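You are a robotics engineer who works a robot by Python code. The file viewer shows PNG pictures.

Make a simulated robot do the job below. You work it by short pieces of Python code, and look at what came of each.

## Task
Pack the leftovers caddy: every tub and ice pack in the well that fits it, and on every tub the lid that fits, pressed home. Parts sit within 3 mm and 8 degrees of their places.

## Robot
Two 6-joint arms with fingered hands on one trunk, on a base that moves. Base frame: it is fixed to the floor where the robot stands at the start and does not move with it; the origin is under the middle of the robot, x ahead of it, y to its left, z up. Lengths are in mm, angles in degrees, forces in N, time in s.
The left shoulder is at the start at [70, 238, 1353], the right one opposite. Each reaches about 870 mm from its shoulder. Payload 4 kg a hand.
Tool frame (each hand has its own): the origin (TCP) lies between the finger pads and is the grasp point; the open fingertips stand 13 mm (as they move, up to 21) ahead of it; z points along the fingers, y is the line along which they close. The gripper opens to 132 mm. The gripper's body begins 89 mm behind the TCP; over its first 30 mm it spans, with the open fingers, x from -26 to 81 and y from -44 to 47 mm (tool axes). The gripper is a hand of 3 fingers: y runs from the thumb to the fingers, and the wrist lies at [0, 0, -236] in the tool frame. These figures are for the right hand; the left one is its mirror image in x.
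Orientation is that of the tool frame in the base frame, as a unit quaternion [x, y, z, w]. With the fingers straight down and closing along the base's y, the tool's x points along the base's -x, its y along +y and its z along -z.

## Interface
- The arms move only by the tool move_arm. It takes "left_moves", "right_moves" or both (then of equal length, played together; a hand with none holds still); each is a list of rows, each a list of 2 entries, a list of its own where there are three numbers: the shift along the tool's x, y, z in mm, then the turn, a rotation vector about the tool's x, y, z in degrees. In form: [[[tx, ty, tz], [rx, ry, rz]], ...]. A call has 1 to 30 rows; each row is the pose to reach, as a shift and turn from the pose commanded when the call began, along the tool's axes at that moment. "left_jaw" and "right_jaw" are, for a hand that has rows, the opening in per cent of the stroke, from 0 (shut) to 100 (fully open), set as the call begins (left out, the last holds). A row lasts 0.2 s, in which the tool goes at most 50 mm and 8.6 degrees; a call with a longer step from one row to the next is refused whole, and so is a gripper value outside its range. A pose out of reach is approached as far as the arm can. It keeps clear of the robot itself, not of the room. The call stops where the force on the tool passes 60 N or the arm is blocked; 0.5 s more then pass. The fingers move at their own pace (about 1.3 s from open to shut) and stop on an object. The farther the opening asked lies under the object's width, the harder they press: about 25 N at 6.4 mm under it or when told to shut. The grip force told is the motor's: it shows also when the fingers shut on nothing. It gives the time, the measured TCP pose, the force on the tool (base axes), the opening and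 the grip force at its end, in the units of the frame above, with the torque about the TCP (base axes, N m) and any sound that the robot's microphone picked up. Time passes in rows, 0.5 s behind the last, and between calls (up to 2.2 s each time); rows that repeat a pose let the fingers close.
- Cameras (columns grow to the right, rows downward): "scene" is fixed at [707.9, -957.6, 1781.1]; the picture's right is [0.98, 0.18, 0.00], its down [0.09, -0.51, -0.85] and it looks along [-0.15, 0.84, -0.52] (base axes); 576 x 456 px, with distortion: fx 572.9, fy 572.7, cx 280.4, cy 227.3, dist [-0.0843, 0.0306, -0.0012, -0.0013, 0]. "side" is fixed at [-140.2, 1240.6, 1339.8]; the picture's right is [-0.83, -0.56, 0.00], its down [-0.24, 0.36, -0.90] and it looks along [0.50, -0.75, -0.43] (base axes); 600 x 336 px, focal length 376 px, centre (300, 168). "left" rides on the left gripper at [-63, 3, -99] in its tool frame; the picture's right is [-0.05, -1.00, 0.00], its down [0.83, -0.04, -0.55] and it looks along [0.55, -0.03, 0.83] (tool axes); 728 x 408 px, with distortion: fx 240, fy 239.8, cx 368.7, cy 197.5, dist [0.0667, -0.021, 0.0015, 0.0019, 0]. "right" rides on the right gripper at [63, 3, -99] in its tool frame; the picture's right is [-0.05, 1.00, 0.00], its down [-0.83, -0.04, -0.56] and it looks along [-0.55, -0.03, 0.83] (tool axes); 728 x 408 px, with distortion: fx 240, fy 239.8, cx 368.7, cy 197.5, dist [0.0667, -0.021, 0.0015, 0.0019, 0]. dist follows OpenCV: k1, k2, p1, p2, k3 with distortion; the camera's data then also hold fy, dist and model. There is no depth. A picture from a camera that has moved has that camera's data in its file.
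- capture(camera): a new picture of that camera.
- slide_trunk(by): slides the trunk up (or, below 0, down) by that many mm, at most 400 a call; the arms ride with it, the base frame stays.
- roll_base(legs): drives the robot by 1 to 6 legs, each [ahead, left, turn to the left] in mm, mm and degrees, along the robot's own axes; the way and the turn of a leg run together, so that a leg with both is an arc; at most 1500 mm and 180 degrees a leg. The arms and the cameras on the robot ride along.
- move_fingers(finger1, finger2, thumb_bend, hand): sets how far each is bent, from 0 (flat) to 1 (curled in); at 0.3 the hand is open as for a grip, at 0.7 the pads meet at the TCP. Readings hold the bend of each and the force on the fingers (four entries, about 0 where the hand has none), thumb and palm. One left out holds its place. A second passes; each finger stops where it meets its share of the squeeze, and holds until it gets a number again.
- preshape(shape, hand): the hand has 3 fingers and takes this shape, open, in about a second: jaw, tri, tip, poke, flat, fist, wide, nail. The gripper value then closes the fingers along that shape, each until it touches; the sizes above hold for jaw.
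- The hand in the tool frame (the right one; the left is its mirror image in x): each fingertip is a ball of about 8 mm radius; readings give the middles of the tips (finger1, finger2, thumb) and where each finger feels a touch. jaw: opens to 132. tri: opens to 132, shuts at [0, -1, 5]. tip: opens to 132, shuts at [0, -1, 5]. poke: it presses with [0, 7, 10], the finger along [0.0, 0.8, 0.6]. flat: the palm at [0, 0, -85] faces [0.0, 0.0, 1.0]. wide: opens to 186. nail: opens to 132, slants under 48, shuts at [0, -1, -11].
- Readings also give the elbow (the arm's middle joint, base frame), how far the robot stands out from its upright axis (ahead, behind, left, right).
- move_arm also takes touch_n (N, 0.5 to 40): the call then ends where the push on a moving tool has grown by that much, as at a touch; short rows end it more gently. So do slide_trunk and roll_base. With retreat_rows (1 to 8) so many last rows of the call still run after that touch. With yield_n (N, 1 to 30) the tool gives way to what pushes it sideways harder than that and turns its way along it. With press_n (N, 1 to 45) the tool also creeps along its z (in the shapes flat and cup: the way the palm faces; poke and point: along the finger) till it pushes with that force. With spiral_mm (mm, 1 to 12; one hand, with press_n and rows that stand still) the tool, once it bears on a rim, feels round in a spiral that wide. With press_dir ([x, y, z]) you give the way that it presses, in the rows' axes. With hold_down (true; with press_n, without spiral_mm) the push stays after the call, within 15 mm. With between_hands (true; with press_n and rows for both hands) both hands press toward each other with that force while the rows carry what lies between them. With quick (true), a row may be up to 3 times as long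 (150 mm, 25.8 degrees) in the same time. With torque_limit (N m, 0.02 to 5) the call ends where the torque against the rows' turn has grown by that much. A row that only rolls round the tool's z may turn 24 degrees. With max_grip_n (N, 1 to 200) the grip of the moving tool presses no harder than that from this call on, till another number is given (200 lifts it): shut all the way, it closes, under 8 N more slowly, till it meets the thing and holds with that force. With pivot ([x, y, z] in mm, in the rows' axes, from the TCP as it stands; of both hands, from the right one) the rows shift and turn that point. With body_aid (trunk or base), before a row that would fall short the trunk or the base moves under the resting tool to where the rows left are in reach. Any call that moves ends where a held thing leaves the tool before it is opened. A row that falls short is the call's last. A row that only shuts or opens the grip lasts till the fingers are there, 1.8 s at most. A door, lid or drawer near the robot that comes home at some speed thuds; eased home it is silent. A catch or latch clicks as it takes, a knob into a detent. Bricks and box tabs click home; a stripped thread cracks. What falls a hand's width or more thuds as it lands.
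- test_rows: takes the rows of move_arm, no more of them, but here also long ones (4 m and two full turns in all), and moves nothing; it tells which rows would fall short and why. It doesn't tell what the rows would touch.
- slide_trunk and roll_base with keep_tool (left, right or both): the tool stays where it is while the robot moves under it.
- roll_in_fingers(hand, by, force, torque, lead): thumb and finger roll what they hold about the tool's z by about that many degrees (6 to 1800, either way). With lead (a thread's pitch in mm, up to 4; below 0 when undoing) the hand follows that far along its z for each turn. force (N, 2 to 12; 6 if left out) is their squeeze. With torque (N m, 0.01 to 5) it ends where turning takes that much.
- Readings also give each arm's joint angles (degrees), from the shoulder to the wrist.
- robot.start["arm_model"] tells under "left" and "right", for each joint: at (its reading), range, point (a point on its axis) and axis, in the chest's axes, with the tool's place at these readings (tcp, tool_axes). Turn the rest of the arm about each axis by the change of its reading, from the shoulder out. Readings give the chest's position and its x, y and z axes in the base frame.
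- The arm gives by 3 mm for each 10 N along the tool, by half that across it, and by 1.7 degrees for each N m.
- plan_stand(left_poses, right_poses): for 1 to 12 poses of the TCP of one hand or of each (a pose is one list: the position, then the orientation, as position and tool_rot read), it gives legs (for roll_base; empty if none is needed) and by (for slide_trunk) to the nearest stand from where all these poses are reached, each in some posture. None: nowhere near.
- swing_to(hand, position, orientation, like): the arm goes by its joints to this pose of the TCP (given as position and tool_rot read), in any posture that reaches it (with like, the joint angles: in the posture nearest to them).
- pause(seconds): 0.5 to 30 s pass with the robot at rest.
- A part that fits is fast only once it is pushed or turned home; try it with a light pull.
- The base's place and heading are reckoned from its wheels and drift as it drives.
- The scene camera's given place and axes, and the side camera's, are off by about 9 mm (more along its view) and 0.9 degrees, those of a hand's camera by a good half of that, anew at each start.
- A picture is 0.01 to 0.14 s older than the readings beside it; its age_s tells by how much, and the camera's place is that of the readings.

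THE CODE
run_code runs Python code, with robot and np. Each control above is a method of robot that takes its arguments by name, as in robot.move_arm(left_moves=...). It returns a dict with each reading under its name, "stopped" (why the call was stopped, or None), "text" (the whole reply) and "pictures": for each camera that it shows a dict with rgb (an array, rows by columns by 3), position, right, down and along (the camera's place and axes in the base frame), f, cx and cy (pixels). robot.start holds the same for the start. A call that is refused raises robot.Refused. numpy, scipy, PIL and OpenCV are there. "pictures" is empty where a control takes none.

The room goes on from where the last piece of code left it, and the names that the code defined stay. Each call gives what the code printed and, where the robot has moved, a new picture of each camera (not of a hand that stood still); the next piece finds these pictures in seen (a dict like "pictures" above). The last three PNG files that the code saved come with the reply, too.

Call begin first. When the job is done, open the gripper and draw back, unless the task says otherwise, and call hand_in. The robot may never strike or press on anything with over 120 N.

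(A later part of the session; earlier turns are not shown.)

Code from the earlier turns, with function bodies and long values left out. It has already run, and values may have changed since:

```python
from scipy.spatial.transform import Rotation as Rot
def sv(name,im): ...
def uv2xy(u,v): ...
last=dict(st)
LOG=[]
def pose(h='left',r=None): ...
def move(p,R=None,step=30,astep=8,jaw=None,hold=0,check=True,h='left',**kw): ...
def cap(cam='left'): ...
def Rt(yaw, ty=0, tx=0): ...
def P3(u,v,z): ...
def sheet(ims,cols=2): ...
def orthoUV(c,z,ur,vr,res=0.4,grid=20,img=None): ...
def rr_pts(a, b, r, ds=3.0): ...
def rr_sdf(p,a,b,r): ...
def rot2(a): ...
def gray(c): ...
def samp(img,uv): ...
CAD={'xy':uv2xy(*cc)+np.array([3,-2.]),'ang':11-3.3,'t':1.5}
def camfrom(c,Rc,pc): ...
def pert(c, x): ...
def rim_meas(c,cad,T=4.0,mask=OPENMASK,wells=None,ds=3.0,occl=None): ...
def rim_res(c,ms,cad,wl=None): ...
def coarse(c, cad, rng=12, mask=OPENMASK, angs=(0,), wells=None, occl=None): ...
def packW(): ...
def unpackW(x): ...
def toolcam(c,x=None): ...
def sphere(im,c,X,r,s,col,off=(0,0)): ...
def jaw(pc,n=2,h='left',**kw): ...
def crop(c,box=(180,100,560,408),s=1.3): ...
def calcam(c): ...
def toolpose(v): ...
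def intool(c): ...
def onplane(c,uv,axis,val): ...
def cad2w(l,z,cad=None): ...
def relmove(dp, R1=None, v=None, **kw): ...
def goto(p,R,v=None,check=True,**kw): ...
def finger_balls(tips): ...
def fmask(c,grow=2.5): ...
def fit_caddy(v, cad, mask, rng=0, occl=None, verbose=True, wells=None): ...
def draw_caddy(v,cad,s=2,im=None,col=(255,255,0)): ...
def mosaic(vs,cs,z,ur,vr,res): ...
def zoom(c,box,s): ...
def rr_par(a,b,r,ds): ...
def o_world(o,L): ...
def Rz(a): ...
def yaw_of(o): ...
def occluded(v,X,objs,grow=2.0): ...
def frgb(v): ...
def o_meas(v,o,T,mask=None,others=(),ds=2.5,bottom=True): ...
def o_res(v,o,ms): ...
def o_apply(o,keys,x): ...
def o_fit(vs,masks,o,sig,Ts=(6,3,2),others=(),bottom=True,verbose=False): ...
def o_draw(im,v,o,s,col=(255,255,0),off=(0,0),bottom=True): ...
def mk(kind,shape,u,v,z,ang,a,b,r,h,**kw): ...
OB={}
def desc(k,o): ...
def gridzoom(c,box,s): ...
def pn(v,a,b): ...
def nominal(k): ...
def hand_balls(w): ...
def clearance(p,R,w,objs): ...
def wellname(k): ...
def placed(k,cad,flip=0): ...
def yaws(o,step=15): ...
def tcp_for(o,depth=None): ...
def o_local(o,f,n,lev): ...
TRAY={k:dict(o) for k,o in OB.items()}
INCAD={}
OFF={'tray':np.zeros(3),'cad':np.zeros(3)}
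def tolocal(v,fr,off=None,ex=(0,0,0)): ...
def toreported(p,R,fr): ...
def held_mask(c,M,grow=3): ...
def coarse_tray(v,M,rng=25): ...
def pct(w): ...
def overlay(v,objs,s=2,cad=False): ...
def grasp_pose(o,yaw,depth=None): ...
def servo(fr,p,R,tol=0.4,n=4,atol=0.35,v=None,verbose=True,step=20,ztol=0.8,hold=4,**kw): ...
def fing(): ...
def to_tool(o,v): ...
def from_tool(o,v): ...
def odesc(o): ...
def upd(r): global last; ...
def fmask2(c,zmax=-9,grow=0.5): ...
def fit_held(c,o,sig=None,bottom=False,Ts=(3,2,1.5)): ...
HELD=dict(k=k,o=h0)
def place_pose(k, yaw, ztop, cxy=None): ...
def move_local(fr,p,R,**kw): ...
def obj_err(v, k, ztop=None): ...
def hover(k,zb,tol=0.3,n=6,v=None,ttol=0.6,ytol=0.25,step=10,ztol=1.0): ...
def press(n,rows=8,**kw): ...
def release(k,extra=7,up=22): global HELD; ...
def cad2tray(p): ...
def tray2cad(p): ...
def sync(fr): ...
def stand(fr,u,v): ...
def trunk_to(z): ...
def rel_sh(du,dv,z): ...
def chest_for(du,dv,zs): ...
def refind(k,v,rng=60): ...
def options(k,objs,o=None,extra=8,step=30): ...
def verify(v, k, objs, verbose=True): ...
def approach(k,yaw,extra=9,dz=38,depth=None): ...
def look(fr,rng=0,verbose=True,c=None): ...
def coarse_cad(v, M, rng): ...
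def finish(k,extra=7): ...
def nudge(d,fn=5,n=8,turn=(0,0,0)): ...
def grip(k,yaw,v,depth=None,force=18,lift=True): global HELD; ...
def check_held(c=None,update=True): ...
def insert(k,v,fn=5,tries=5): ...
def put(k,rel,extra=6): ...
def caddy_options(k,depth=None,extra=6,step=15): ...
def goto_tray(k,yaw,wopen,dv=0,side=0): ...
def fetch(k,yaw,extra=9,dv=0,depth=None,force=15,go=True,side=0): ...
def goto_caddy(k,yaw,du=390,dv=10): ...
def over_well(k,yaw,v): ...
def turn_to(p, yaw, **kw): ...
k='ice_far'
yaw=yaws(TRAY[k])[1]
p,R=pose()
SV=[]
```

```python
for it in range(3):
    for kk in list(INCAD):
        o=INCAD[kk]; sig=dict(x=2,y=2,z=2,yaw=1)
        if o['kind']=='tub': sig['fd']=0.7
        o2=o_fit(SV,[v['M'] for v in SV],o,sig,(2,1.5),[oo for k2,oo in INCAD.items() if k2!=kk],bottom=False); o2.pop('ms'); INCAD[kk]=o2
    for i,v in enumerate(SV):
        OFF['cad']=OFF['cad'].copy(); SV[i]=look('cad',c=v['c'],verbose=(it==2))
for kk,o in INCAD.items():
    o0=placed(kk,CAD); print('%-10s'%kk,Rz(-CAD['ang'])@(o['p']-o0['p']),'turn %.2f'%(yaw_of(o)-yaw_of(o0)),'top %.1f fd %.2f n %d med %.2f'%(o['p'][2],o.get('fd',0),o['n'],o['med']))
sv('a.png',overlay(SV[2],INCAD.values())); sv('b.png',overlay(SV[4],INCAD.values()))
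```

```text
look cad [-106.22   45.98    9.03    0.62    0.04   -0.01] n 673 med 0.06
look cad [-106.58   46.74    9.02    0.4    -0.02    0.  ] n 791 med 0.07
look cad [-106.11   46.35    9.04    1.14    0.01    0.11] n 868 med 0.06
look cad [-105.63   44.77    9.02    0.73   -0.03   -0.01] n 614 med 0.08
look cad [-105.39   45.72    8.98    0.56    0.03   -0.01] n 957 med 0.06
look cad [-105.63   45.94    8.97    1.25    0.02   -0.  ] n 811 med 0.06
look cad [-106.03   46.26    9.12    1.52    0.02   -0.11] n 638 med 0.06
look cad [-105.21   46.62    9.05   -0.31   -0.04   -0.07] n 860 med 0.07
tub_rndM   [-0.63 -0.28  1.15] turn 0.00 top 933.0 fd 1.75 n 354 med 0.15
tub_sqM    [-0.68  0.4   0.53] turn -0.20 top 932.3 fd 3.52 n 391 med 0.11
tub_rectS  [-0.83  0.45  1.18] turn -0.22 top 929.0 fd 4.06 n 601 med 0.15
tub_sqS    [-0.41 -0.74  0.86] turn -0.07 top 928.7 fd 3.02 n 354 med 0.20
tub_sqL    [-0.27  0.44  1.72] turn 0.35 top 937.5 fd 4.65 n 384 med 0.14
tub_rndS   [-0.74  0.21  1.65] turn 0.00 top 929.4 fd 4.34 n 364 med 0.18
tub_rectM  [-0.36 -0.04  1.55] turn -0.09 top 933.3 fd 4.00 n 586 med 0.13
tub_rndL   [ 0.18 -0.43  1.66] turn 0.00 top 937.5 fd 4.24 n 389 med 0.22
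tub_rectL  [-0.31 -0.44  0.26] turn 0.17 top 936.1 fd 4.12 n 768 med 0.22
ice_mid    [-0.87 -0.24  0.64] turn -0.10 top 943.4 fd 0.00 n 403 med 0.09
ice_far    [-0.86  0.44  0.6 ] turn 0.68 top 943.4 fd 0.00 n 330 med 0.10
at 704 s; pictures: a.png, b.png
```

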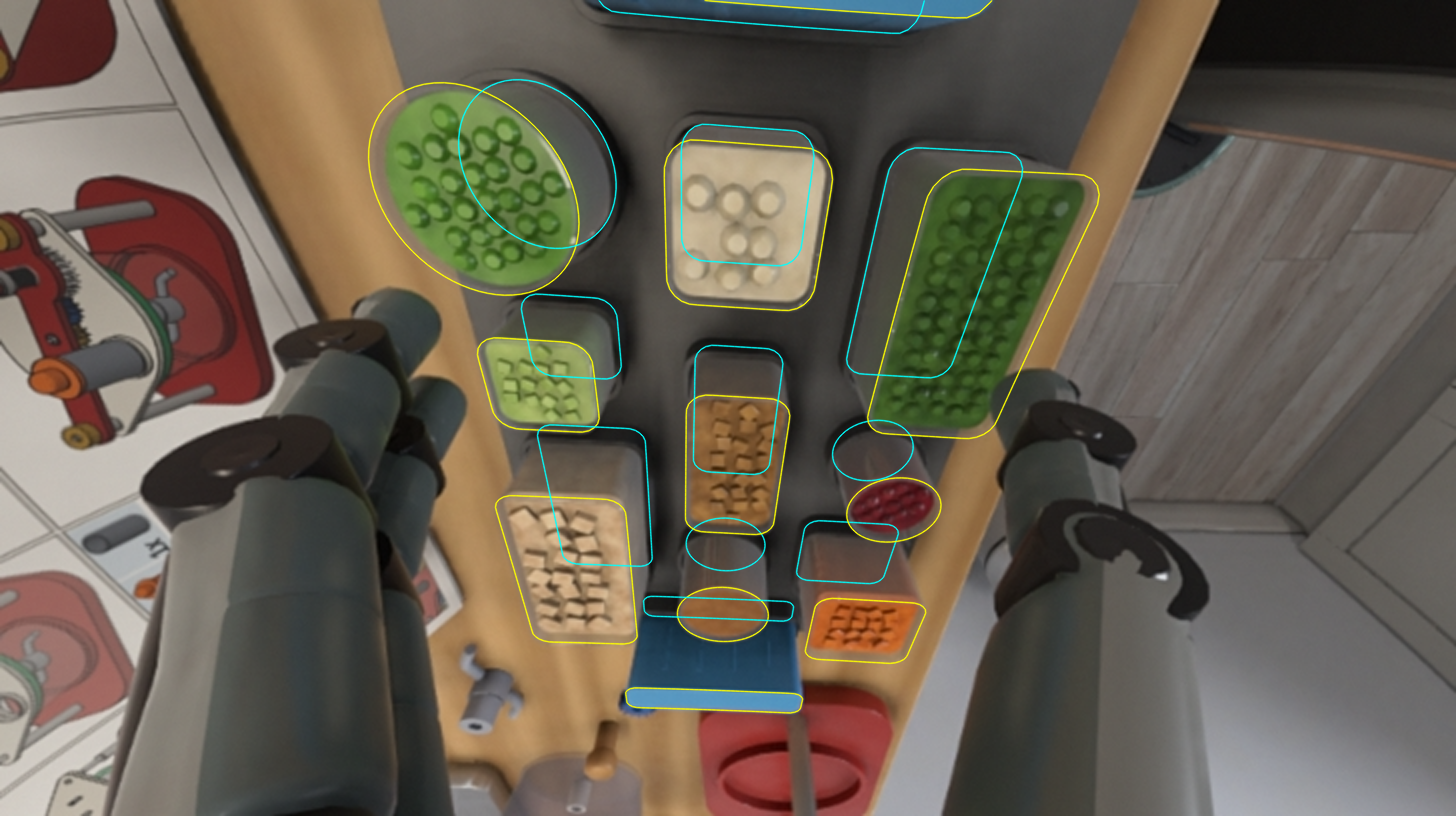

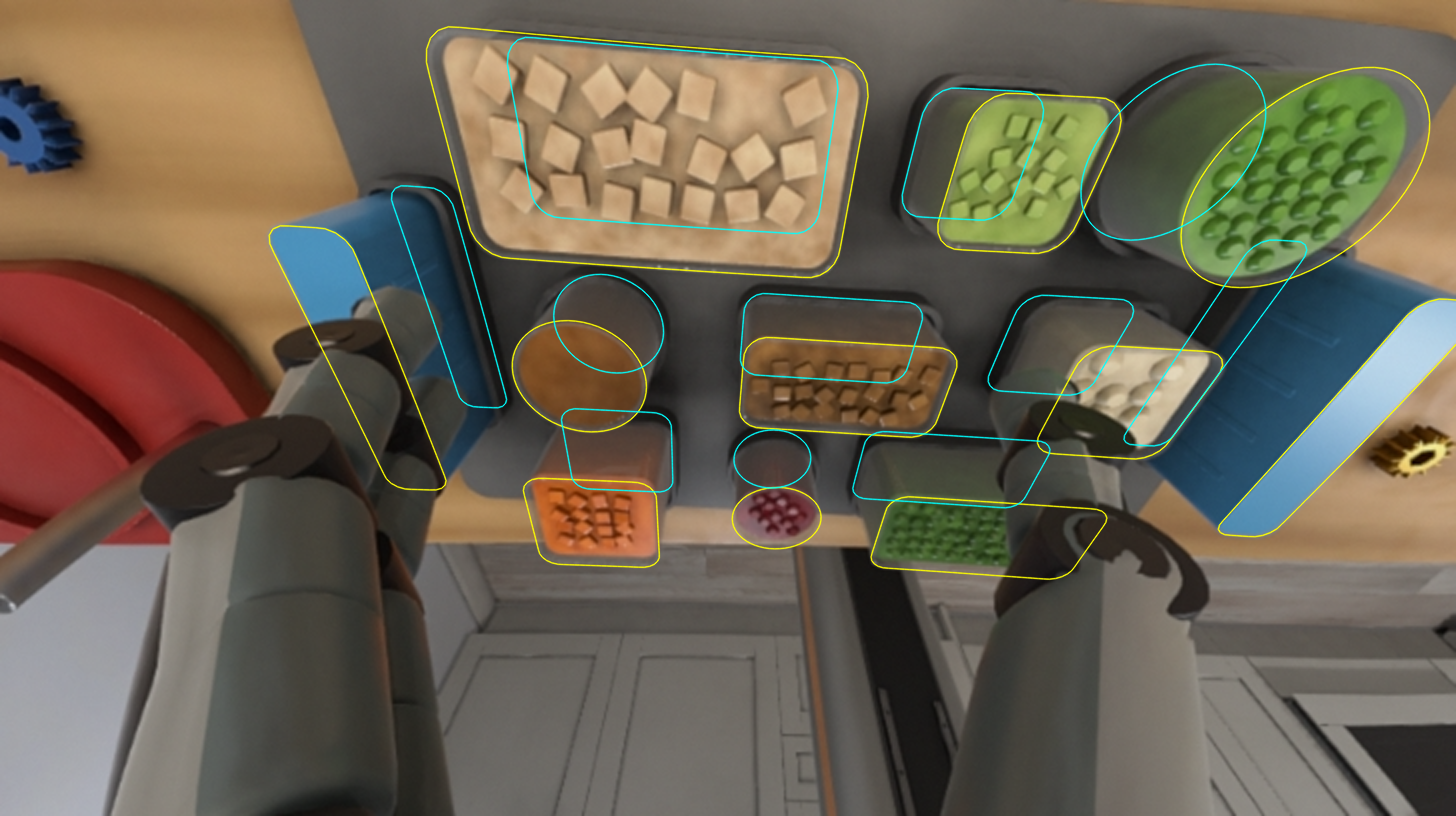

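```python
for kk in TRAY:
    if TRAY[kk]['kind']=='lid': TRAY[kk].pop('ms',None)
def lid_grip(k,yaw,v,force=10,pn=3):
    global HELD
    o,ok=verify(v,k,TRAY,False); TRAY[k]=o; pg,Rg,wg=grasp_pose(o,yaw)
    r=relmove(pg+[0,0,4]-toolpose(v)[0],None,v,step=5,touch_n=4,hold=3)
    if r['stopped']: fing(); raise Exception('touched on the way down')
    v=look('tray',verbose=False); o,ok=verify(v,k,TRAY)
    if not ok:
        sv('a.png',overlay(v,TRAY.values())); raise Exception('part not where expected')
    pg,Rg,wg=grasp_pose(o,yaw); e=pg-toolpose(v)[0]; print('  above grasp err',e)
    p0,R0=toolpose(v); d=np.r_[e[:2]*0.9,0]
    r=upd(robot.move_arm(left_moves=[[(R0.T@d).tolist(),[0,0,0]]]*8,press_n=pn))
    v=look('tray',verbose=False); print('  on tray err',pg-toolpose(v)[0]); fing()
    r=upd(robot.move_arm(left_moves=[[[0,0,0],[0,0,0]]]*6,press_n=pn,left_jaw=pct(wg-12),max_grip_n=force)); fing()
    TRAY.pop(k); HELD=dict(k=k,o=to_tool(o,v),w=wg)
    c=cap(); h=fit_held(c,HELD['o'],LFREE,bottom=True,Ts=(4,2,1.5)); HELD['o']=h; print('  held',odesc(h))
    relmove([0,0,12],step=3,hold=1); fing(); c=cap(); h=fit_held(c,h,LFREE,bottom=True,Ts=(4,2,1.5)); HELD['o']=h; print('  lifted',odesc(h))
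    return c
LFREE=dict(x=3,y=3,z=3,yaw=3,rx=4,ry=4)
k='lid_rectS'; print(options(k,TRAY)); yaw=yaws(TRAY[k])[0]
v=fetch(k,yaw,go=False,extra=8); c=lid_grip(k,yaw,v)
im=zoom(c,(240,80,500,300),4).copy(); o_draw(im,intool(c),HELD['o'],4,off=(240,80)); sv('a.png',im)
```

```text
[(np.float64(-196.7), 40.1, 'lid_rectL'), (np.float64(-16.7), 43.8, 'lid_rndL')]
clear (40.1, 'lid_rectL')
look tray [-32.07 101.82   9.1    0.74  -0.24  -0.02] n 593 med 0.06
  du,dv [398.51  -8.11]
  servo err [ -1.32  -0.92 -62.05] [ 0.13 -0.   -0.04] n 616 med 0.06
  servo err [-0.43 -1.31 -0.58] [ 0.13  0.   -0.03] n 602 med 0.10
  servo err [-0.39  0.29  0.37] [ 0.09  0.01 -0.03] n 605 med 0.09
  verify lid_rectS shift [ 0.05 -0.01] turn 0.00 inlier frac 0.94
  verify lid_rectS shift [ 0.05 -0.01] turn -0.00 inlier frac 0.95
  above grasp err [ 1.45  1.34 -3.44]
  on tray err [-0.11  0.48 -1.51]
  w 52.8 gf 0.1 ff [1.5, 2.4, 0.0, 0.0, 0.0, 0.0] touch [[-12.4, 34.2, 15.3], [11.6, 34.9, 13.9], None] F [0.1, 0.3, 4.3] tips [[-11.5, 34.4, 5.7], [11.6, 34.7, 6.0], [0.4, -35.5, 3.6]]
  w 40.4 gf 10.2 ff [5.7, 5.8, 0.0, 0.0, 9.4, 0.1] touch [[-11.9, 24.8, 6.9], [10.9, 24.3, 7.1], [0.1, -22.4, 4.8]] F [0.2, -0.8, 3.2] tips [[-12.1, 28.7, 5.5], [12.3, 29.0, 5.3], [0.0, -29.0, 3.4]]
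  held p [-0.6   0.34  5.45]  tilt(x,y) [0.13 0.09] yaw 0.15 n 97 med 0.06
  w 40.7 gf 9.5 ff [4.4, 4.4, 0.0, 0.1, 8.4, 0.0] touch [[-11.7, 23.6, 5.2], [11.9, 22.8, 5.2], [0.2, -22.1, 6.5]] F [0.7, 0.1, -0.4] tips [[-12.1, 28.7, 5.5], [12.3, 29.0, 5.3], [-0.5, -27.7, 4.3]]
  lifted p [-0.53  0.25  6.22]  tilt(x,y) [ 0.06 -1.54] yaw 0.12 n 84 med 0.11
at 721 s; pictures: scene, right, left, side, a.png
```

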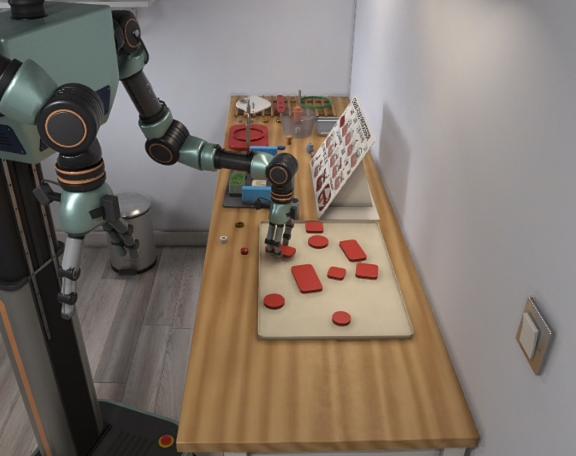

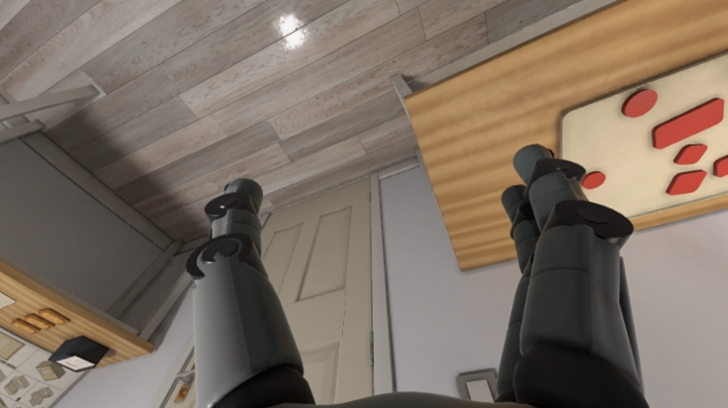

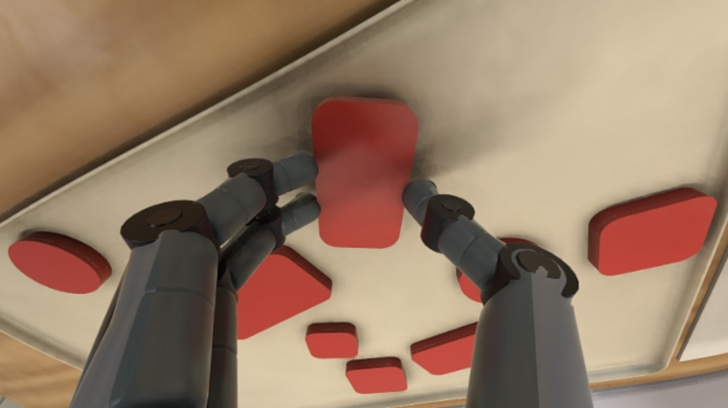

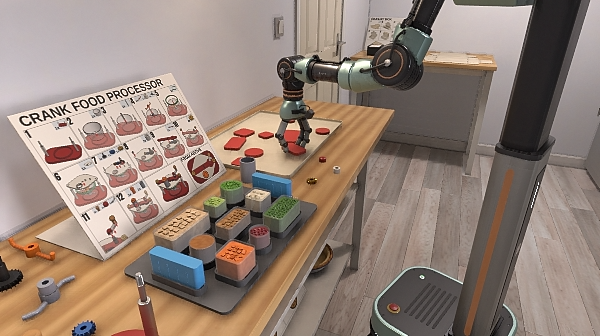

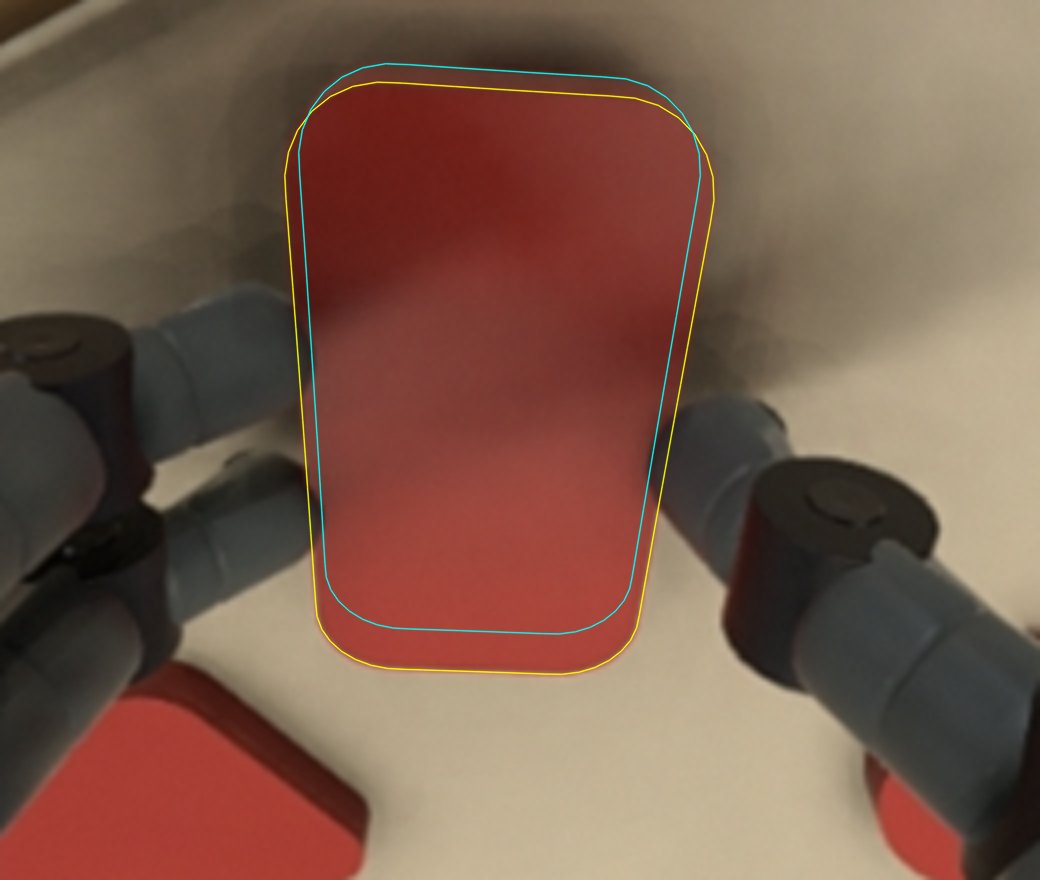

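```python
def lid_check(c=None,Ts=(3,2,1.5)):
    c=c or cap(); h=fit_held(c,HELD['o'],LFREE,bottom=True,Ts=Ts); HELD['o']=h; print('  lid',odesc(h),'w',c['w']); return c
for i in range(3):
    upd(robot.pause(seconds=4)); lid_check()
fing()
```

```text
lid p [-0.31 -3.28 15.68]  tilt(x,y) [ 1.07 -3.75] yaw -0.09 n 27 med 0.14 w 35.0
  lid p [-0.94 -3.03 15.76]  tilt(x,y) [ 0.04 -0.06] yaw -0.08 n 97 med 0.09 w 35.0
  lid p [-0.91 -3.03 15.81]  tilt(x,y) [ 0.03 -0.09] yaw -0.09 n 97 med 0.09 w 35.0
  w 35.0 gf 0.1 ff [0.1, 0.0, 0.0, 0.1, 0.0, 0.0] touch None F [1.1, 0.2, 0.4] tips [[-12.3, 24.4, 4.7], [12.3, 26.0, 4.6], [0.8, -25.9, 4.5]]
at 733 s; pictures: scene, left, side
```

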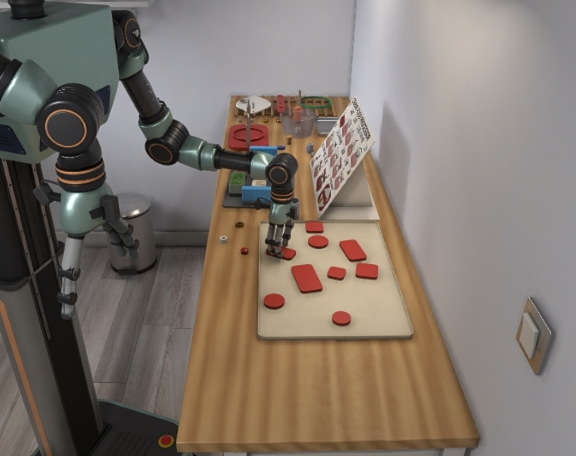

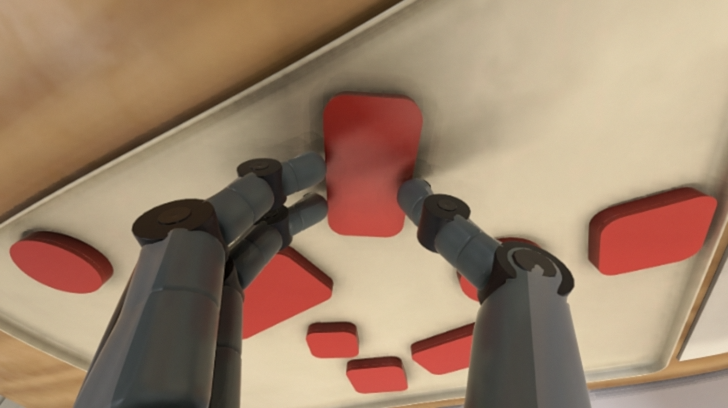

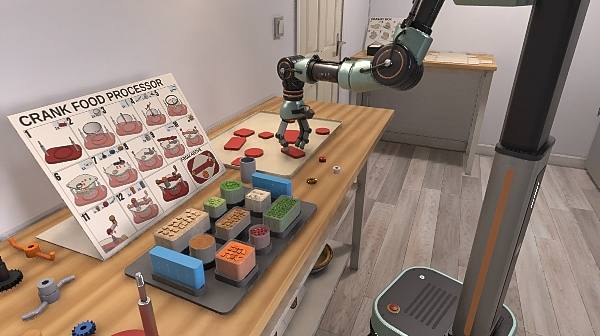

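```python
h=HELD['o']; HELD=None
v=look('tray'); o=from_tool(h,v); o['R']=Rz(yaw_of(o)); o['p'][2]=OB[k]['p'][2]
o=o_fit([v],[fmask2(v['c'],10,1)],o,dict(x=3,y=3,yaw=3),(3,2,1.5)); o.pop('ms'); desc(k,o); TRAY[k]=o
def still(n=5,**kw): return upd(robot.move_arm(left_moves=[[[0,0,0],[0,0,0]]]*n,**kw))
def side_z(h): 
    # tool z of the lid's top edge at the fingers' side and at the thumb's side
    n=h['R'][:,2]; return [round(float(h['p'][2]-(n[0]*(0-h['p'][0])+n[1]*(y-h['p'][1]))/n[2]),2) for y in (h['p'][1]+h['b'],h['p'][1]-h['b'])]
def lid_check(c=None,Ts=(3,2,1.5),tag='lid'):
    c=c or cap(); h=fit_held(c,HELD['o'],LFREE,bottom=True,Ts=Ts); HELD['o']=h; print('  ',tag,odesc(h),'edge z f/t',side_z(h),'w',c['w']); return c
TILT=-2.0
pg,Rg,wg=grasp_pose(o,yaw); Rg=Rg@Rot.from_euler('x',TILT,degrees=True).as_matrix(); pg=pg-Rg[:,2]*5*np.array([1,1,0])
jaw(pct(wg+7),3)
v=servo('tray',pg+[0,0,5],Rg,tol=0.6,atol=.4,n=3)
still(8,press_n=3); fing()
still(6,press_n=3,left_jaw=pct(wg-12),max_grip_n=4); fing()
v=look('tray',verbose=False); TRAY.pop(k); HELD=dict(k=k,o=to_tool(o,v),w=wg); lid_check(v['c'],(4,2,1.5))
for pn in (8,14,20):
    still(6,press_n=pn); fing(); lid_check()
```

```text
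look tray [-32.35 102.03   9.08   0.85  -0.1   -0.07] n 483 med 0.10
lid_rectS  uv [535.29 247.17] z 892.1 ang -27.7 size 80.9 x 45.0 r 11.0 h 8.4 z0 883.7 fd 0.0 n 77 med 0.12
  servo err [ 0.07  3.25 -6.43] [-1.8   0.58 -0.04] n 596 med 0.10
  servo err [-0.62  0.08  0.09] [-0.24  0.26 -0.04] n 614 med 0.12
  servo err [-0.56  0.95 -0.69] [-0.18 -0.25 -0.03] n 605 med 0.11
  servo err [-0.03 -0.46  0.32] [ 0.2   0.25 -0.03] n 612 med 0.12
  w 52.0 gf 0.1 ff [0.0, 0.1, 0.0, 0.0, 1.7, 0.0] touch [None, None, [-2.5, -39.9, 14.2]] F [0.2, -0.5, 1.2] tips [[-11.7, 34.5, 5.5], [12.2, 33.4, 4.9], [0.2, -34.9, 3.2]]
  w 42.2 gf 4.0 ff [1.5, 1.6, 0.0, 0.1, 4.7, 0.1] touch [[-12.2, 22.3, 5.6], [11.1, 22.0, 5.6], [-0.9, -26.5, 7.1]] F [0.8, 0.9, 2.1] tips [[-11.6, 29.1, 5.3], [12.6, 29.5, 5.0], [-0.9, -30.1, 5.4]]
   lid p [ 0.   -0.56  6.17]  tilt(x,y) [0.35 1.96] yaw 0.06 n 103 med 0.09 edge z f/t [6.94, 5.4] w 42.2
  w 42.6 gf 4.1 ff [2.1, 2.2, 0.0, 0.0, 12.3, 0.0] touch [[-12.3, 22.1, 6.6], [11.7, 21.5, 6.0], [-1.3, -29.9, 12.0]] F [-0.8, 2.2, 10.3] tips [[-11.6, 29.1, 5.3], [12.6, 29.5, 5.0], [-0.9, -30.1, 5.4]]
   lid p [-0.08 -0.5   5.95]  tilt(x,y) [0.33 1.82] yaw 0.11 n 101 med 0.08 edge z f/t [6.67, 5.24] w 42.6
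  w 43.0 gf 4.3 ff [2.1, 2.3, 0.0, 0.0, 16.0, 0.0] touch [[-12.4, 22.2, 5.0], [12.4, 22.4, 5.1], [-1.2, -30.9, 11.1]] F [-3.7, 3.7, 14.5] tips [[-11.6, 29.1, 5.3], [12.6, 29.5, 5.0], [-0.9, -30.1, 5.4]]
   lid p [-0.15 -0.42  5.4 ]  tilt(x,y) [0.41 1.28] yaw 0.16 n 100 med 0.09 edge z f/t [5.9, 4.9] w 43.0
  w 40.9 gf 3.8 ff [3.5, 1.9, 0.1, 0.1, 15.8, 0.0] touch [[-13.8, 26.3, 12.3], [9.0, 25.1, 10.5], [-1.0, -30.3, 12.9]] F [-1.8, 1.8, 19.4] tips [[-12.2, 26.7, 5.1], [11.8, 26.3, 4.6], [-0.3, -26.2, 3.3]]
   lid p [-0.34 -0.31  4.43]  tilt(x,y) [0.6 1.1] yaw 0.06 n 93 med 0.09 edge z f/t [4.86, 4.0] w 40.9
at 747 s; pictures: scene, left, side
```

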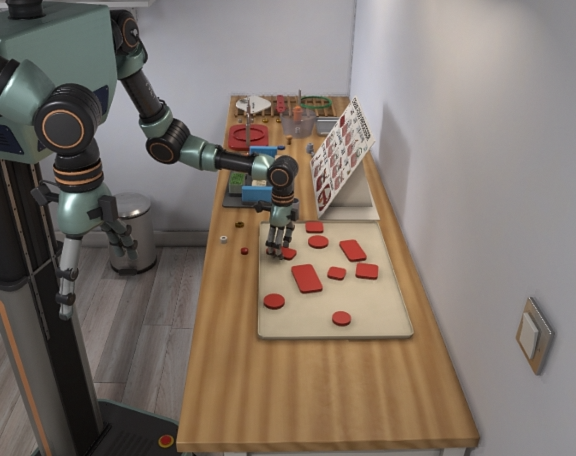

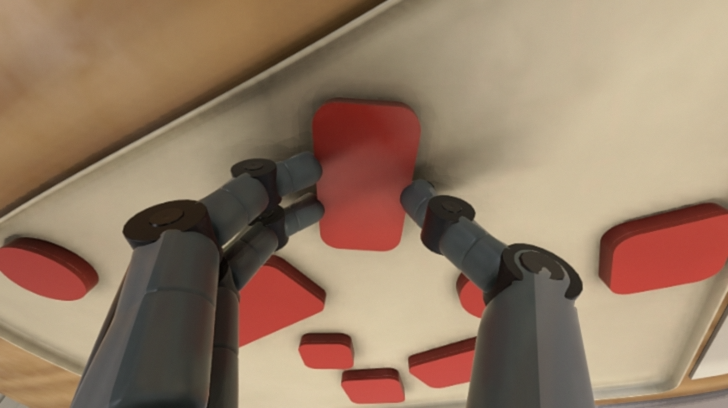

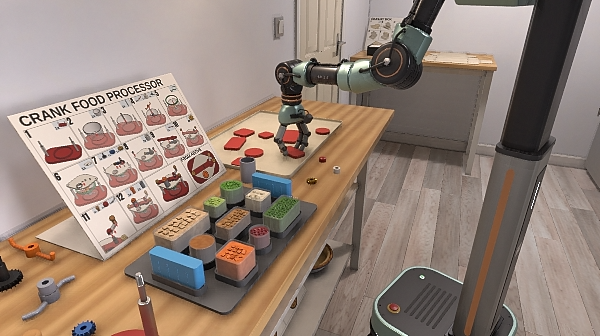

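```python
still(5,press_n=3); lid_check(); fing()
relmove([0,0,5],step=3); t0=last['time_s']
for i in range(8):
    lid_check(tag='t=%.1f'%(last['time_s']-t0))
    if last['left_finger_force']<1: break
    upd(robot.pause(seconds=2))
fing()
```

```text
lid p [-0.35 -0.54  5.21]  tilt(x,y) [0.39 1.13] yaw -0.03 n 93 med 0.07 edge z f/t [5.65, 4.76] w 38.1
  w 38.1 gf 3.5 ff [1.1, 1.2, 0.0, 0.0, 5.6, 0.1] touch [[-11.7, 22.4, 5.0], [11.4, 22.6, 5.1], [-0.3, -26.8, 10.2]] F [0.8, 0.5, 3.4] tips [[-11.2, 26.1, 5.2], [12.4, 26.5, 4.9], [-0.3, -26.2, 3.3]]
   t=0.0 p [-0.3  -0.72  5.75]  tilt(x,y) [0.01 0.5 ] yaw 0.17 n 88 med 0.09 edge z f/t [5.94, 5.55] w 37.1
   t=2.0 p [-0.31 -1.05  5.77]  tilt(x,y) [ 0.13 -0.82] yaw 0.15 n 84 med 0.08 edge z f/t [5.45, 6.1] w 37.2
   t=4.0 p [-0.31 -1.05  5.78]  tilt(x,y) [ 0.11 -0.76] yaw 0.16 n 85 med 0.09 edge z f/t [5.49, 6.08] w 37.2
   t=6.0 p [-0.32 -1.05  5.76]  tilt(x,y) [ 0.13 -0.76] yaw 0.16 n 86 med 0.08 edge z f/t [5.47, 6.06] w 37.2
   t=8.0 p [-0.32 -1.05  5.77]  tilt(x,y) [ 0.12 -0.79] yaw 0.15 n 86 med 0.10 edge z f/t [5.46, 6.08] w 37.3
   t=10.0 p [-0.32 -1.97  7.69]  tilt(x,y) [ 0.57 -5.08] yaw 0.41 n 82 med 0.11 edge z f/t [5.7, 9.7] w 33.9
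  w 33.9 gf 0.7 ff [0.6, 0.4, 0.0, 0.0, 3.1, 0.0] touch [[-11.1, 20.9, 6.2], [11.9, 20.9, 6.4], [0.4, -24.3, 9.0]] F [-0.7, -0.4, 4.2] tips [[-12.2, 26.0, 5.1], [11.6, 24.6, 4.8], [0.9, -25.2, 3.6]]
at 759 s; pictures: scene, left, side
```

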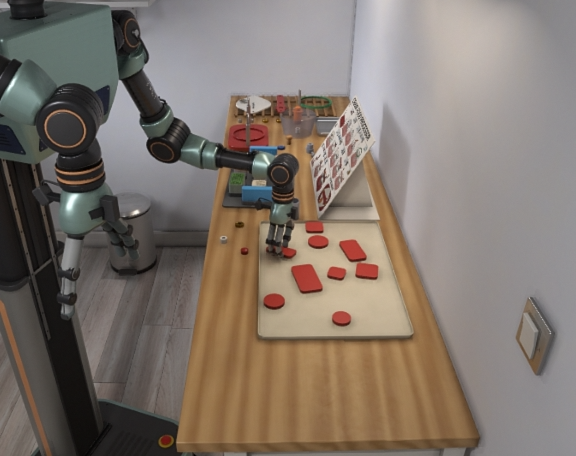

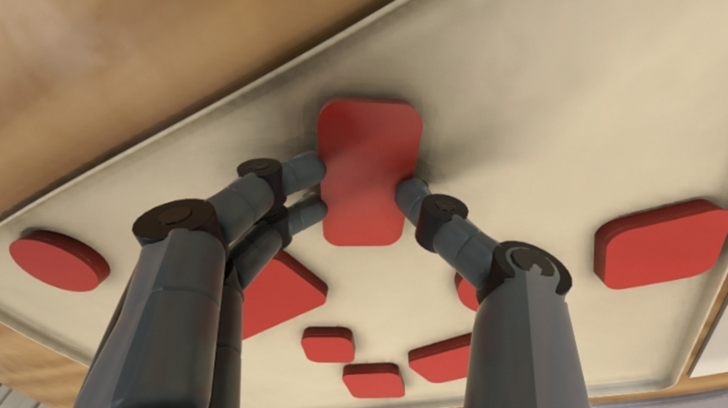

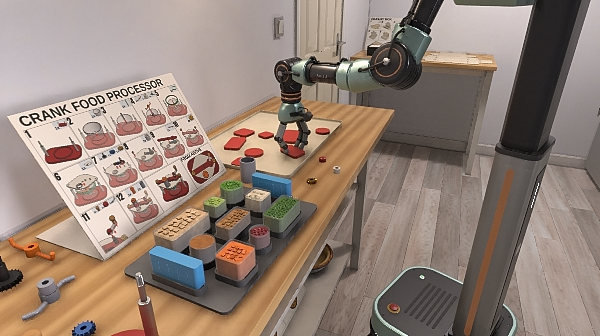

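```python
c=cap(); im=zoom(c,(240,80,500,300),4).copy(); tc=intool(c); o_draw(im,tc,HELD['o'],4,off=(240,80))
for tp in c['tips']: sphere(im,tc,tp,8,4,(0,255,0),(240,80))
sv('a.png',im)
for r in [x for x in LOG if 'left_position' in x][-12:]:
    print(r['time_s'],r['left_position'][2],r['left_wrist_force'],r['left_grip_width'],r['left_finger_force'],r['left_finger forces'],r['left_bend'],r.get('left_touch'),r['left_fingertips'])
```

```text
740.5 898.6 [0.2, -0.5, 1.2] 52.0 0.1 [0.0, 0.1, 0.0, 0.0, 1.7, 0.0] [0.54, 0.54, 0.54] [None, None, [-2.5, -39.9, 14.2]] [[-11.7, 34.5, 5.5], [12.2, 33.4, 4.9], [0.2, -34.9, 3.2]]
742.5 898.3 [0.8, 0.9, 2.1] 42.2 4.0 [1.5, 1.6, 0.0, 0.1, 4.7, 0.1] [0.58, 0.58, 0.57] [[-12.2, 22.3, 5.6], [11.1, 22.0, 5.6], [-0.9, -26.5, 7.1]] [[-11.6, 29.1, 5.3], [12.6, 29.5, 5.0], [-0.9, -30.1, 5.4]]
743.9 897.9 [-0.8, 2.2, 10.3] 42.6 4.1 [2.1, 2.2, 0.0, 0.0, 12.3, 0.0] [0.58, 0.58, 0.57] [[-12.3, 22.1, 6.6], [11.7, 21.5, 6.0], [-1.3, -29.9, 12.0]] [[-11.6, 29.1, 5.3], [12.6, 29.5, 5.0], [-0.9, -30.1, 5.4]]
745.3 897.5 [-3.7, 3.7, 14.5] 43.0 4.3 [2.1, 2.3, 0.0, 0.0, 16.0, 0.0] [0.58, 0.58, 0.57] [[-12.4, 22.2, 5.0], [12.4, 22.4, 5.1], [-1.2, -30.9, 11.1]] [[-11.6, 29.1, 5.3], [12.6, 29.5, 5.0], [-0.9, -30.1, 5.4]]
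746.7 898.3 [-1.8, 1.8, 19.4] 40.9 3.8 [3.5, 1.9, 0.1, 0.1, 15.8, 0.0] [0.59, 0.59, 0.57] [[-13.8, 26.3, 12.3], [9.0, 25.1, 10.5], [-1.0, -30.3, 12.9]] [[-12.2, 26.7, 5.1], [11.8, 26.3, 4.6], [-0.3, -26.2, 3.3]]
747.9 898.3 [0.8, 0.5, 3.4] 38.1 3.5 [1.1, 1.2, 0.0, 0.0, 5.6, 0.1] [0.59, 0.59, 0.58] [[-11.7, 22.4, 5.0], [11.4, 22.6, 5.1], [-0.3, -26.8, 10.2]] [[-11.2, 26.1, 5.2], [12.4, 26.5, 4.9], [-0.3, -26.2, 3.3]]
748.7 902.0 [-0.4, -0.4, -0.5] 37.1 3.7 [1.4, 1.2, 0.0, 0.1, 2.3, 0.0] [0.59, 0.59, 0.58] [[-12.2, 21.7, 5.1], [12.2, 22.4, 4.7], [0.4, -22.8, 4.6]] [[-11.2, 26.1, 5.2], [12.4, 26.5, 4.9], [0.4, -27.2, 3.5]]
750.7 902.2 [-0.1, 0.1, 0.4] 37.2 4.5 [1.5, 1.6, 0.0, 0.0, 2.6, 0.1] [0.59, 0.59, 0.58] [[-11.2, 22.3, 5.3], [11.5, 22.2, 4.5], [1.0, -24.3, 5.3]] [[-11.2, 26.1, 5.2], [11.9, 24.5, 5.0], [0.4, -27.2, 3.5]]
752.7 902.2 [-1.0, -0.7, 0.1] 37.2 4.2 [1.5, 1.5, 0.1, 0.0, 2.5, 0.0] [0.59, 0.59, 0.58] [[-12.1, 22.7, 5.2], [12.1, 22.3, 4.9], [0.6, -23.9, 5.9]] [[-11.2, 26.1, 5.2], [11.9, 24.5, 5.0], [0.4, -27.2, 3.5]]
754.7 902.2 [-0.1, -0.4, 0.5] 37.2 4.3 [1.5, 1.6, 0.0, 0.1, 2.6, 0.0] [0.59, 0.59, 0.58] [[-11.4, 22.5, 6.0], [12.6, 22.1, 4.9], [0.3, -23.9, 5.8]] [[-11.2, 26.1, 5.2], [11.9, 24.5, 5.0], [0.4, -27.2, 3.5]]
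756.7 902.2 [-0.4, -0.1, 0.0] 37.3 4.5 [1.7, 1.4, 0.1, 0.0, 2.5, 0.1] [0.59, 0.59, 0.58] [[-12.1, 21.5, 5.2], [11.3, 22.1, 5.3], [0.0, -22.5, 6.5]] [[-11.2, 26.1, 5.2], [11.8, 25.6, 5.0], [0.4, -27.2, 3.5]]
758.7 902.8 [-0.7, -0.4, 4.2] 33.9 0.7 [0.6, 0.4, 0.0, 0.0, 3.1, 0.0] [0.59, 0.59, 0.6] [[-11.1, 20.9, 6.2], [11.9, 20.9, 6.4], [0.4, -24.3, 9.0]] [[-12.2, 26.0, 5.1], [11.6, 24.6, 4.8], [0.9, -25.2, 3.6]]
at 759 s; pictures: a.png
```

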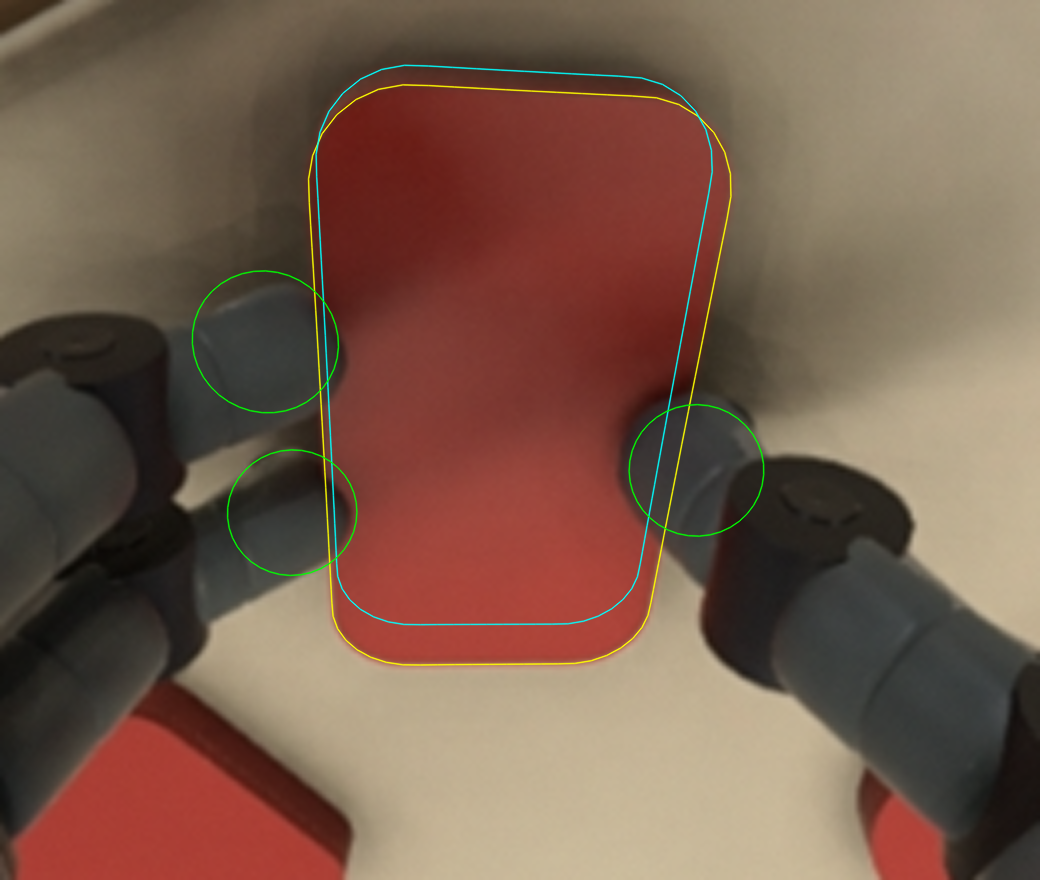

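```python
def refit_on_tray(k,h,z=None):
    global HELD
    HELD=None; v=look('tray',verbose=False); o=dict(h); o['R']=Rz(yaw_of(o)); o['p']=np.r_[o['p'][:2],OB[k]['p'][2] if z is None else z]
    o=o_fit([v],[fmask2(v['c'],10,1)],o,dict(x=4,y=4,yaw=4),(7,4,2,1.5)); o.pop('ms'); desc(k,o); TRAY[k]=o; return v
hw=from_tool(HELD['o'],look('tray',verbose=False))
jaw(pct(wg+8),3); relmove([0,0,30],step=10)
v=refit_on_tray(k,hw)
upd(robot.preshape(shape='nail',hand='left')); jaw(pct(49.5),5); fing()
pg,Rg,wg=grasp_pose(TRAY[k],yaw)
v=servo('tray',pg+[0,0,-4],Rg,tol=0.5,atol=.4,n=4); fing()
sv('a.png',zoom(v,(200,60,540,300),4))
```

```text
lid_rectS  uv [534.09 245.6 ] z 892.1 ang -28.0 size 80.9 x 45.0 r 11.0 h 8.4 z0 883.7 fd 0.0 n 105 med 0.08
  w 50.8 gf 0.0 ff [0.0, 0.0, 0.0, 0.1, 0.0, 0.0] touch None F [0.4, 0.5, 0.5] tips [[-11.8, 32.7, -8.9], [12.5, 33.3, -9.1], [0.0, -33.5, -9.6]]
  servo err [ -1.15  -2.7  -37.92] [ 2.11 -0.32 -0.04] n 600 med 0.09
  servo err [-1.37 -0.22 -0.78] [ 0.01 -0.1  -0.06] n 513 med 0.11
  servo err [ 0.35  0.05 -0.15] [ 0.03 -0.1  -0.06] n 512 med 0.11
  w 50.8 gf 0.0 ff [0.0, 0.0, 0.0, 0.1, 0.1, 0.1] touch None F [-0.1, -0.7, -0.3] tips [[-11.8, 32.7, -8.9], [12.5, 33.3, -9.1], [0.0, -33.5, -9.6]]
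at 768 s; pictures: scene, left, side, a.png
```

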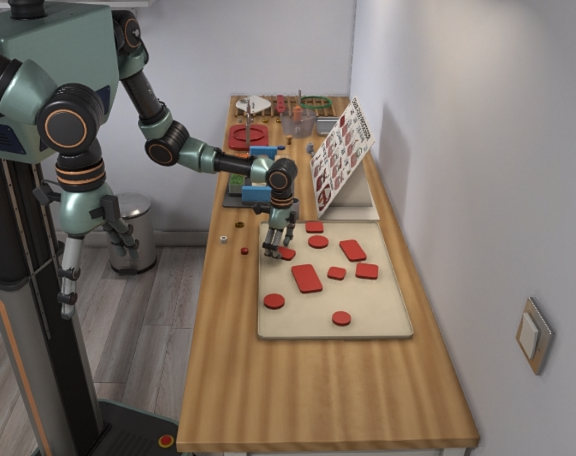

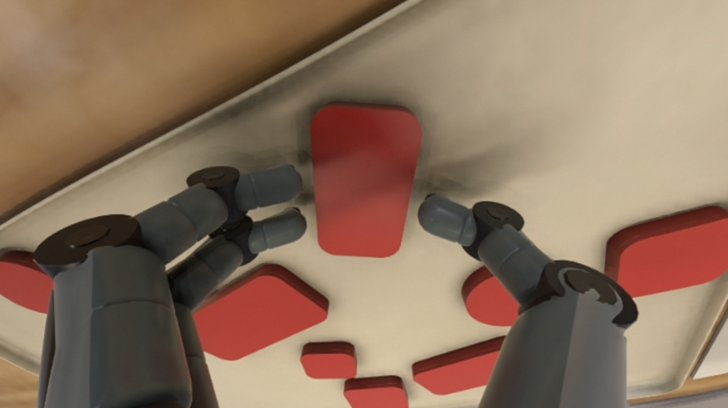

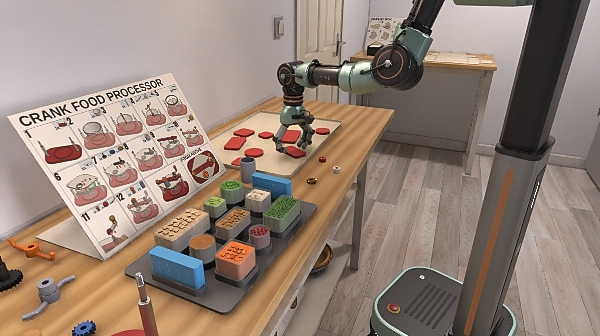

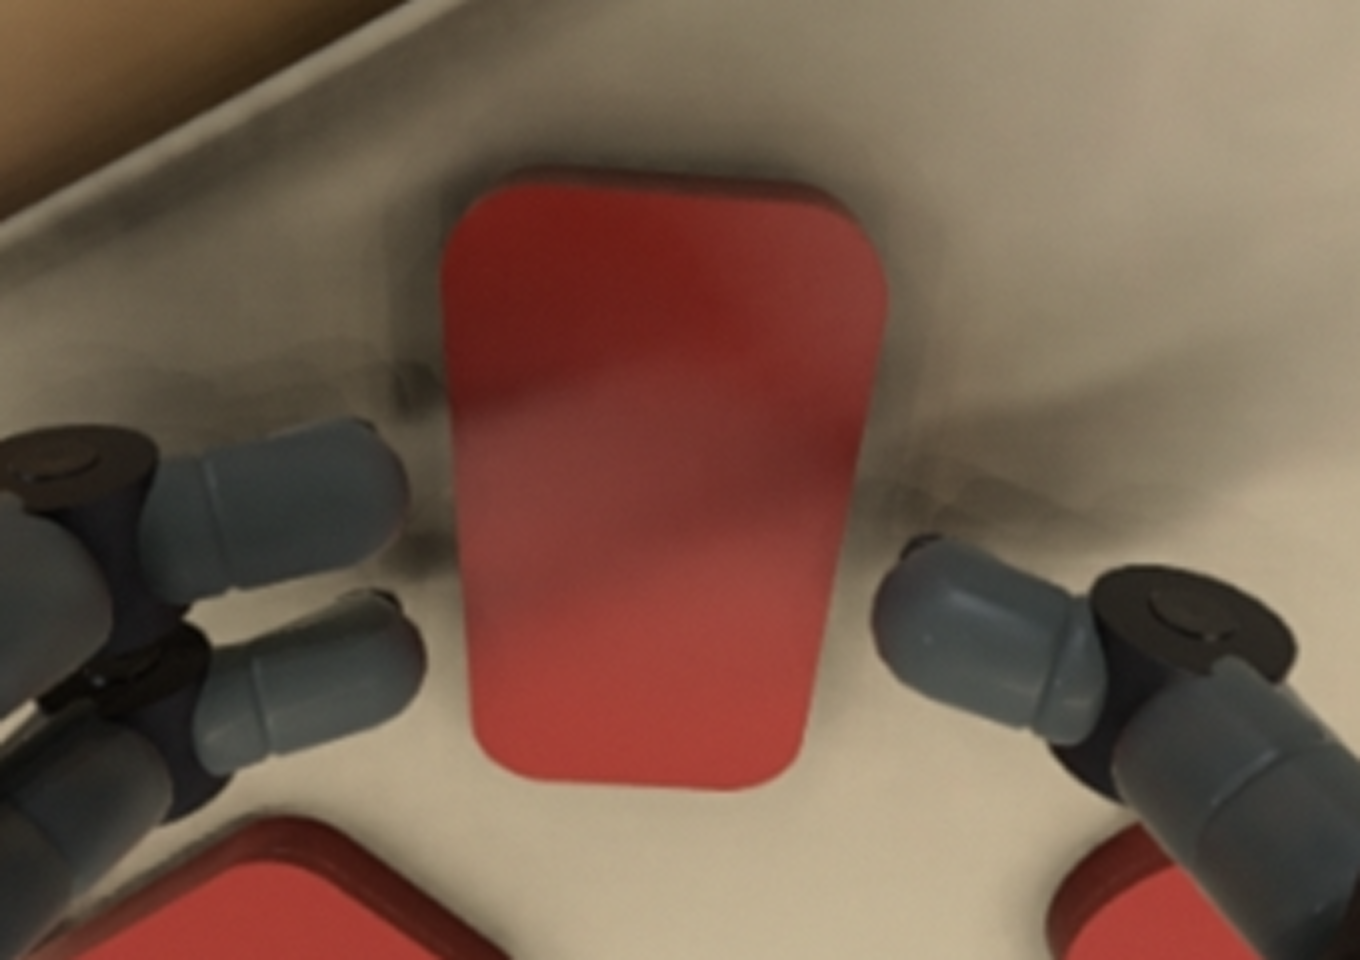

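```python
still(10,press_n=3); fing(); v=look('tray',verbose=False); print(toolpose(v)[0]-pg)
still(8,press_n=3,left_jaw=pct(wg-14),max_grip_n=5); fing()
o=TRAY.pop(k); HELD=dict(k=k,o=to_tool(o,v),w=wg); lid_check(None,(5,3,1.5))
relmove([0,0,7],step=3); t0=last['time_s']
for i in range(9):
    c=lid_check(tag='t=%.1f'%(last['time_s']-t0))
    if last['left_finger_force']<1: break
    upd(robot.pause(seconds=3))
fing(); sv('a.png',zoom(c,(200,60,540,300),4))
```

```text
w 50.9 gf 0.0 ff [0.9, 0.9, 0.0, 0.0, 1.0, 0.0] touch [[-11.1, 30.0, -1.0], [12.2, 30.3, -1.1], [1.4, -29.9, -1.0]] F [0.5, 0.4, 3.3] tips [[-11.8, 32.7, -8.9], [12.5, 33.3, -9.1], [0.0, -33.5, -9.6]]
[ -0.18  -0.45 -13.63]
  w 42.0 gf 4.8 ff [2.9, 3.5, 0.0, 0.1, 6.2, 0.0] touch [[-11.0, 24.1, -11.6], [11.9, 23.9, -9.1], [0.5, -21.5, -11.2]] F [0.6, -0.1, 1.5] tips [[-11.9, 30.5, -10.9], [12.4, 30.2, -11.4], [-0.3, -28.0, -12.3]]
   lid p [ -0.08   0.9  -11.44]  tilt(x,y) [0.04 0.18] yaw 0.19 n 98 med 0.09 edge z f/t [-11.37, -11.5] w 42.0
   t=0.0 p [ -0.14   0.93 -11.2 ]  tilt(x,y) [-0.1   0.31] yaw 0.23 n 93 med 0.14 edge z f/t [-11.08, -11.32] w 42.0
   t=3.0 p [ -0.15   0.92 -11.19]  tilt(x,y) [-0.12  0.3 ] yaw 0.24 n 92 med 0.11 edge z f/t [-11.08, -11.31] w 42.0
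   t=6.0 p [ -0.14   0.93 -11.21]  tilt(x,y) [-0.09  0.34] yaw 0.23 n 93 med 0.13 edge z f/t [-11.07, -11.34] w 42.0
   t=9.0 p [ -0.16   0.93 -11.19]  tilt(x,y) [-0.13  0.33] yaw 0.24 n 93 med 0.11 edge z f/t [-11.06, -11.32] w 42.0
   t=12.0 p [ -0.13   0.93 -11.19]  tilt(x,y) [-0.11  0.36] yaw 0.23 n 94 med 0.13 edge z f/t [-11.05, -11.33] w 42.0
   t=15.0 p [ -0.21   1.53 -11.06]  tilt(x,y) [-0.17  2.05] yaw 0.27 n 96 med 0.14 edge z f/t [-10.26, -11.87] w 42.1
   t=18.0 p [ -0.11   1.05 -11.22]  tilt(x,y) [-2.05  1.25] yaw 0.18 n 90 med 0.11 edge z f/t [-10.73, -11.71] w 42.1
   t=21.0 p [ -0.15   0.97 -11.31]  tilt(x,y) [1.31 1.1 ] yaw 0.47 n 93 med 0.13 edge z f/t [-10.87, -11.73] w 42.1
   t=24.0 p [ -0.07   0.73 -10.71]  tilt(x,y) [ 1.61 -0.48] yaw 0.37 n 93 med 0.14 edge z f/t [-10.9, -10.52] w 41.8
  w 41.8 gf 5.1 ff [2.5, 2.5, 0.1, 0.0, 5.0, 0.0] touch [[-11.3, 23.5, -10.8], [11.8, 24.3, -9.1], [-0.4, -21.9, -11.6]] F [-0.7, 0.4, 0.1] tips [[-11.9, 30.1, -10.0], [12.4, 29.8, -10.2], [0.1, -28.0, -11.2]]
at 800 s; pictures: scene, left, side, a.png
```

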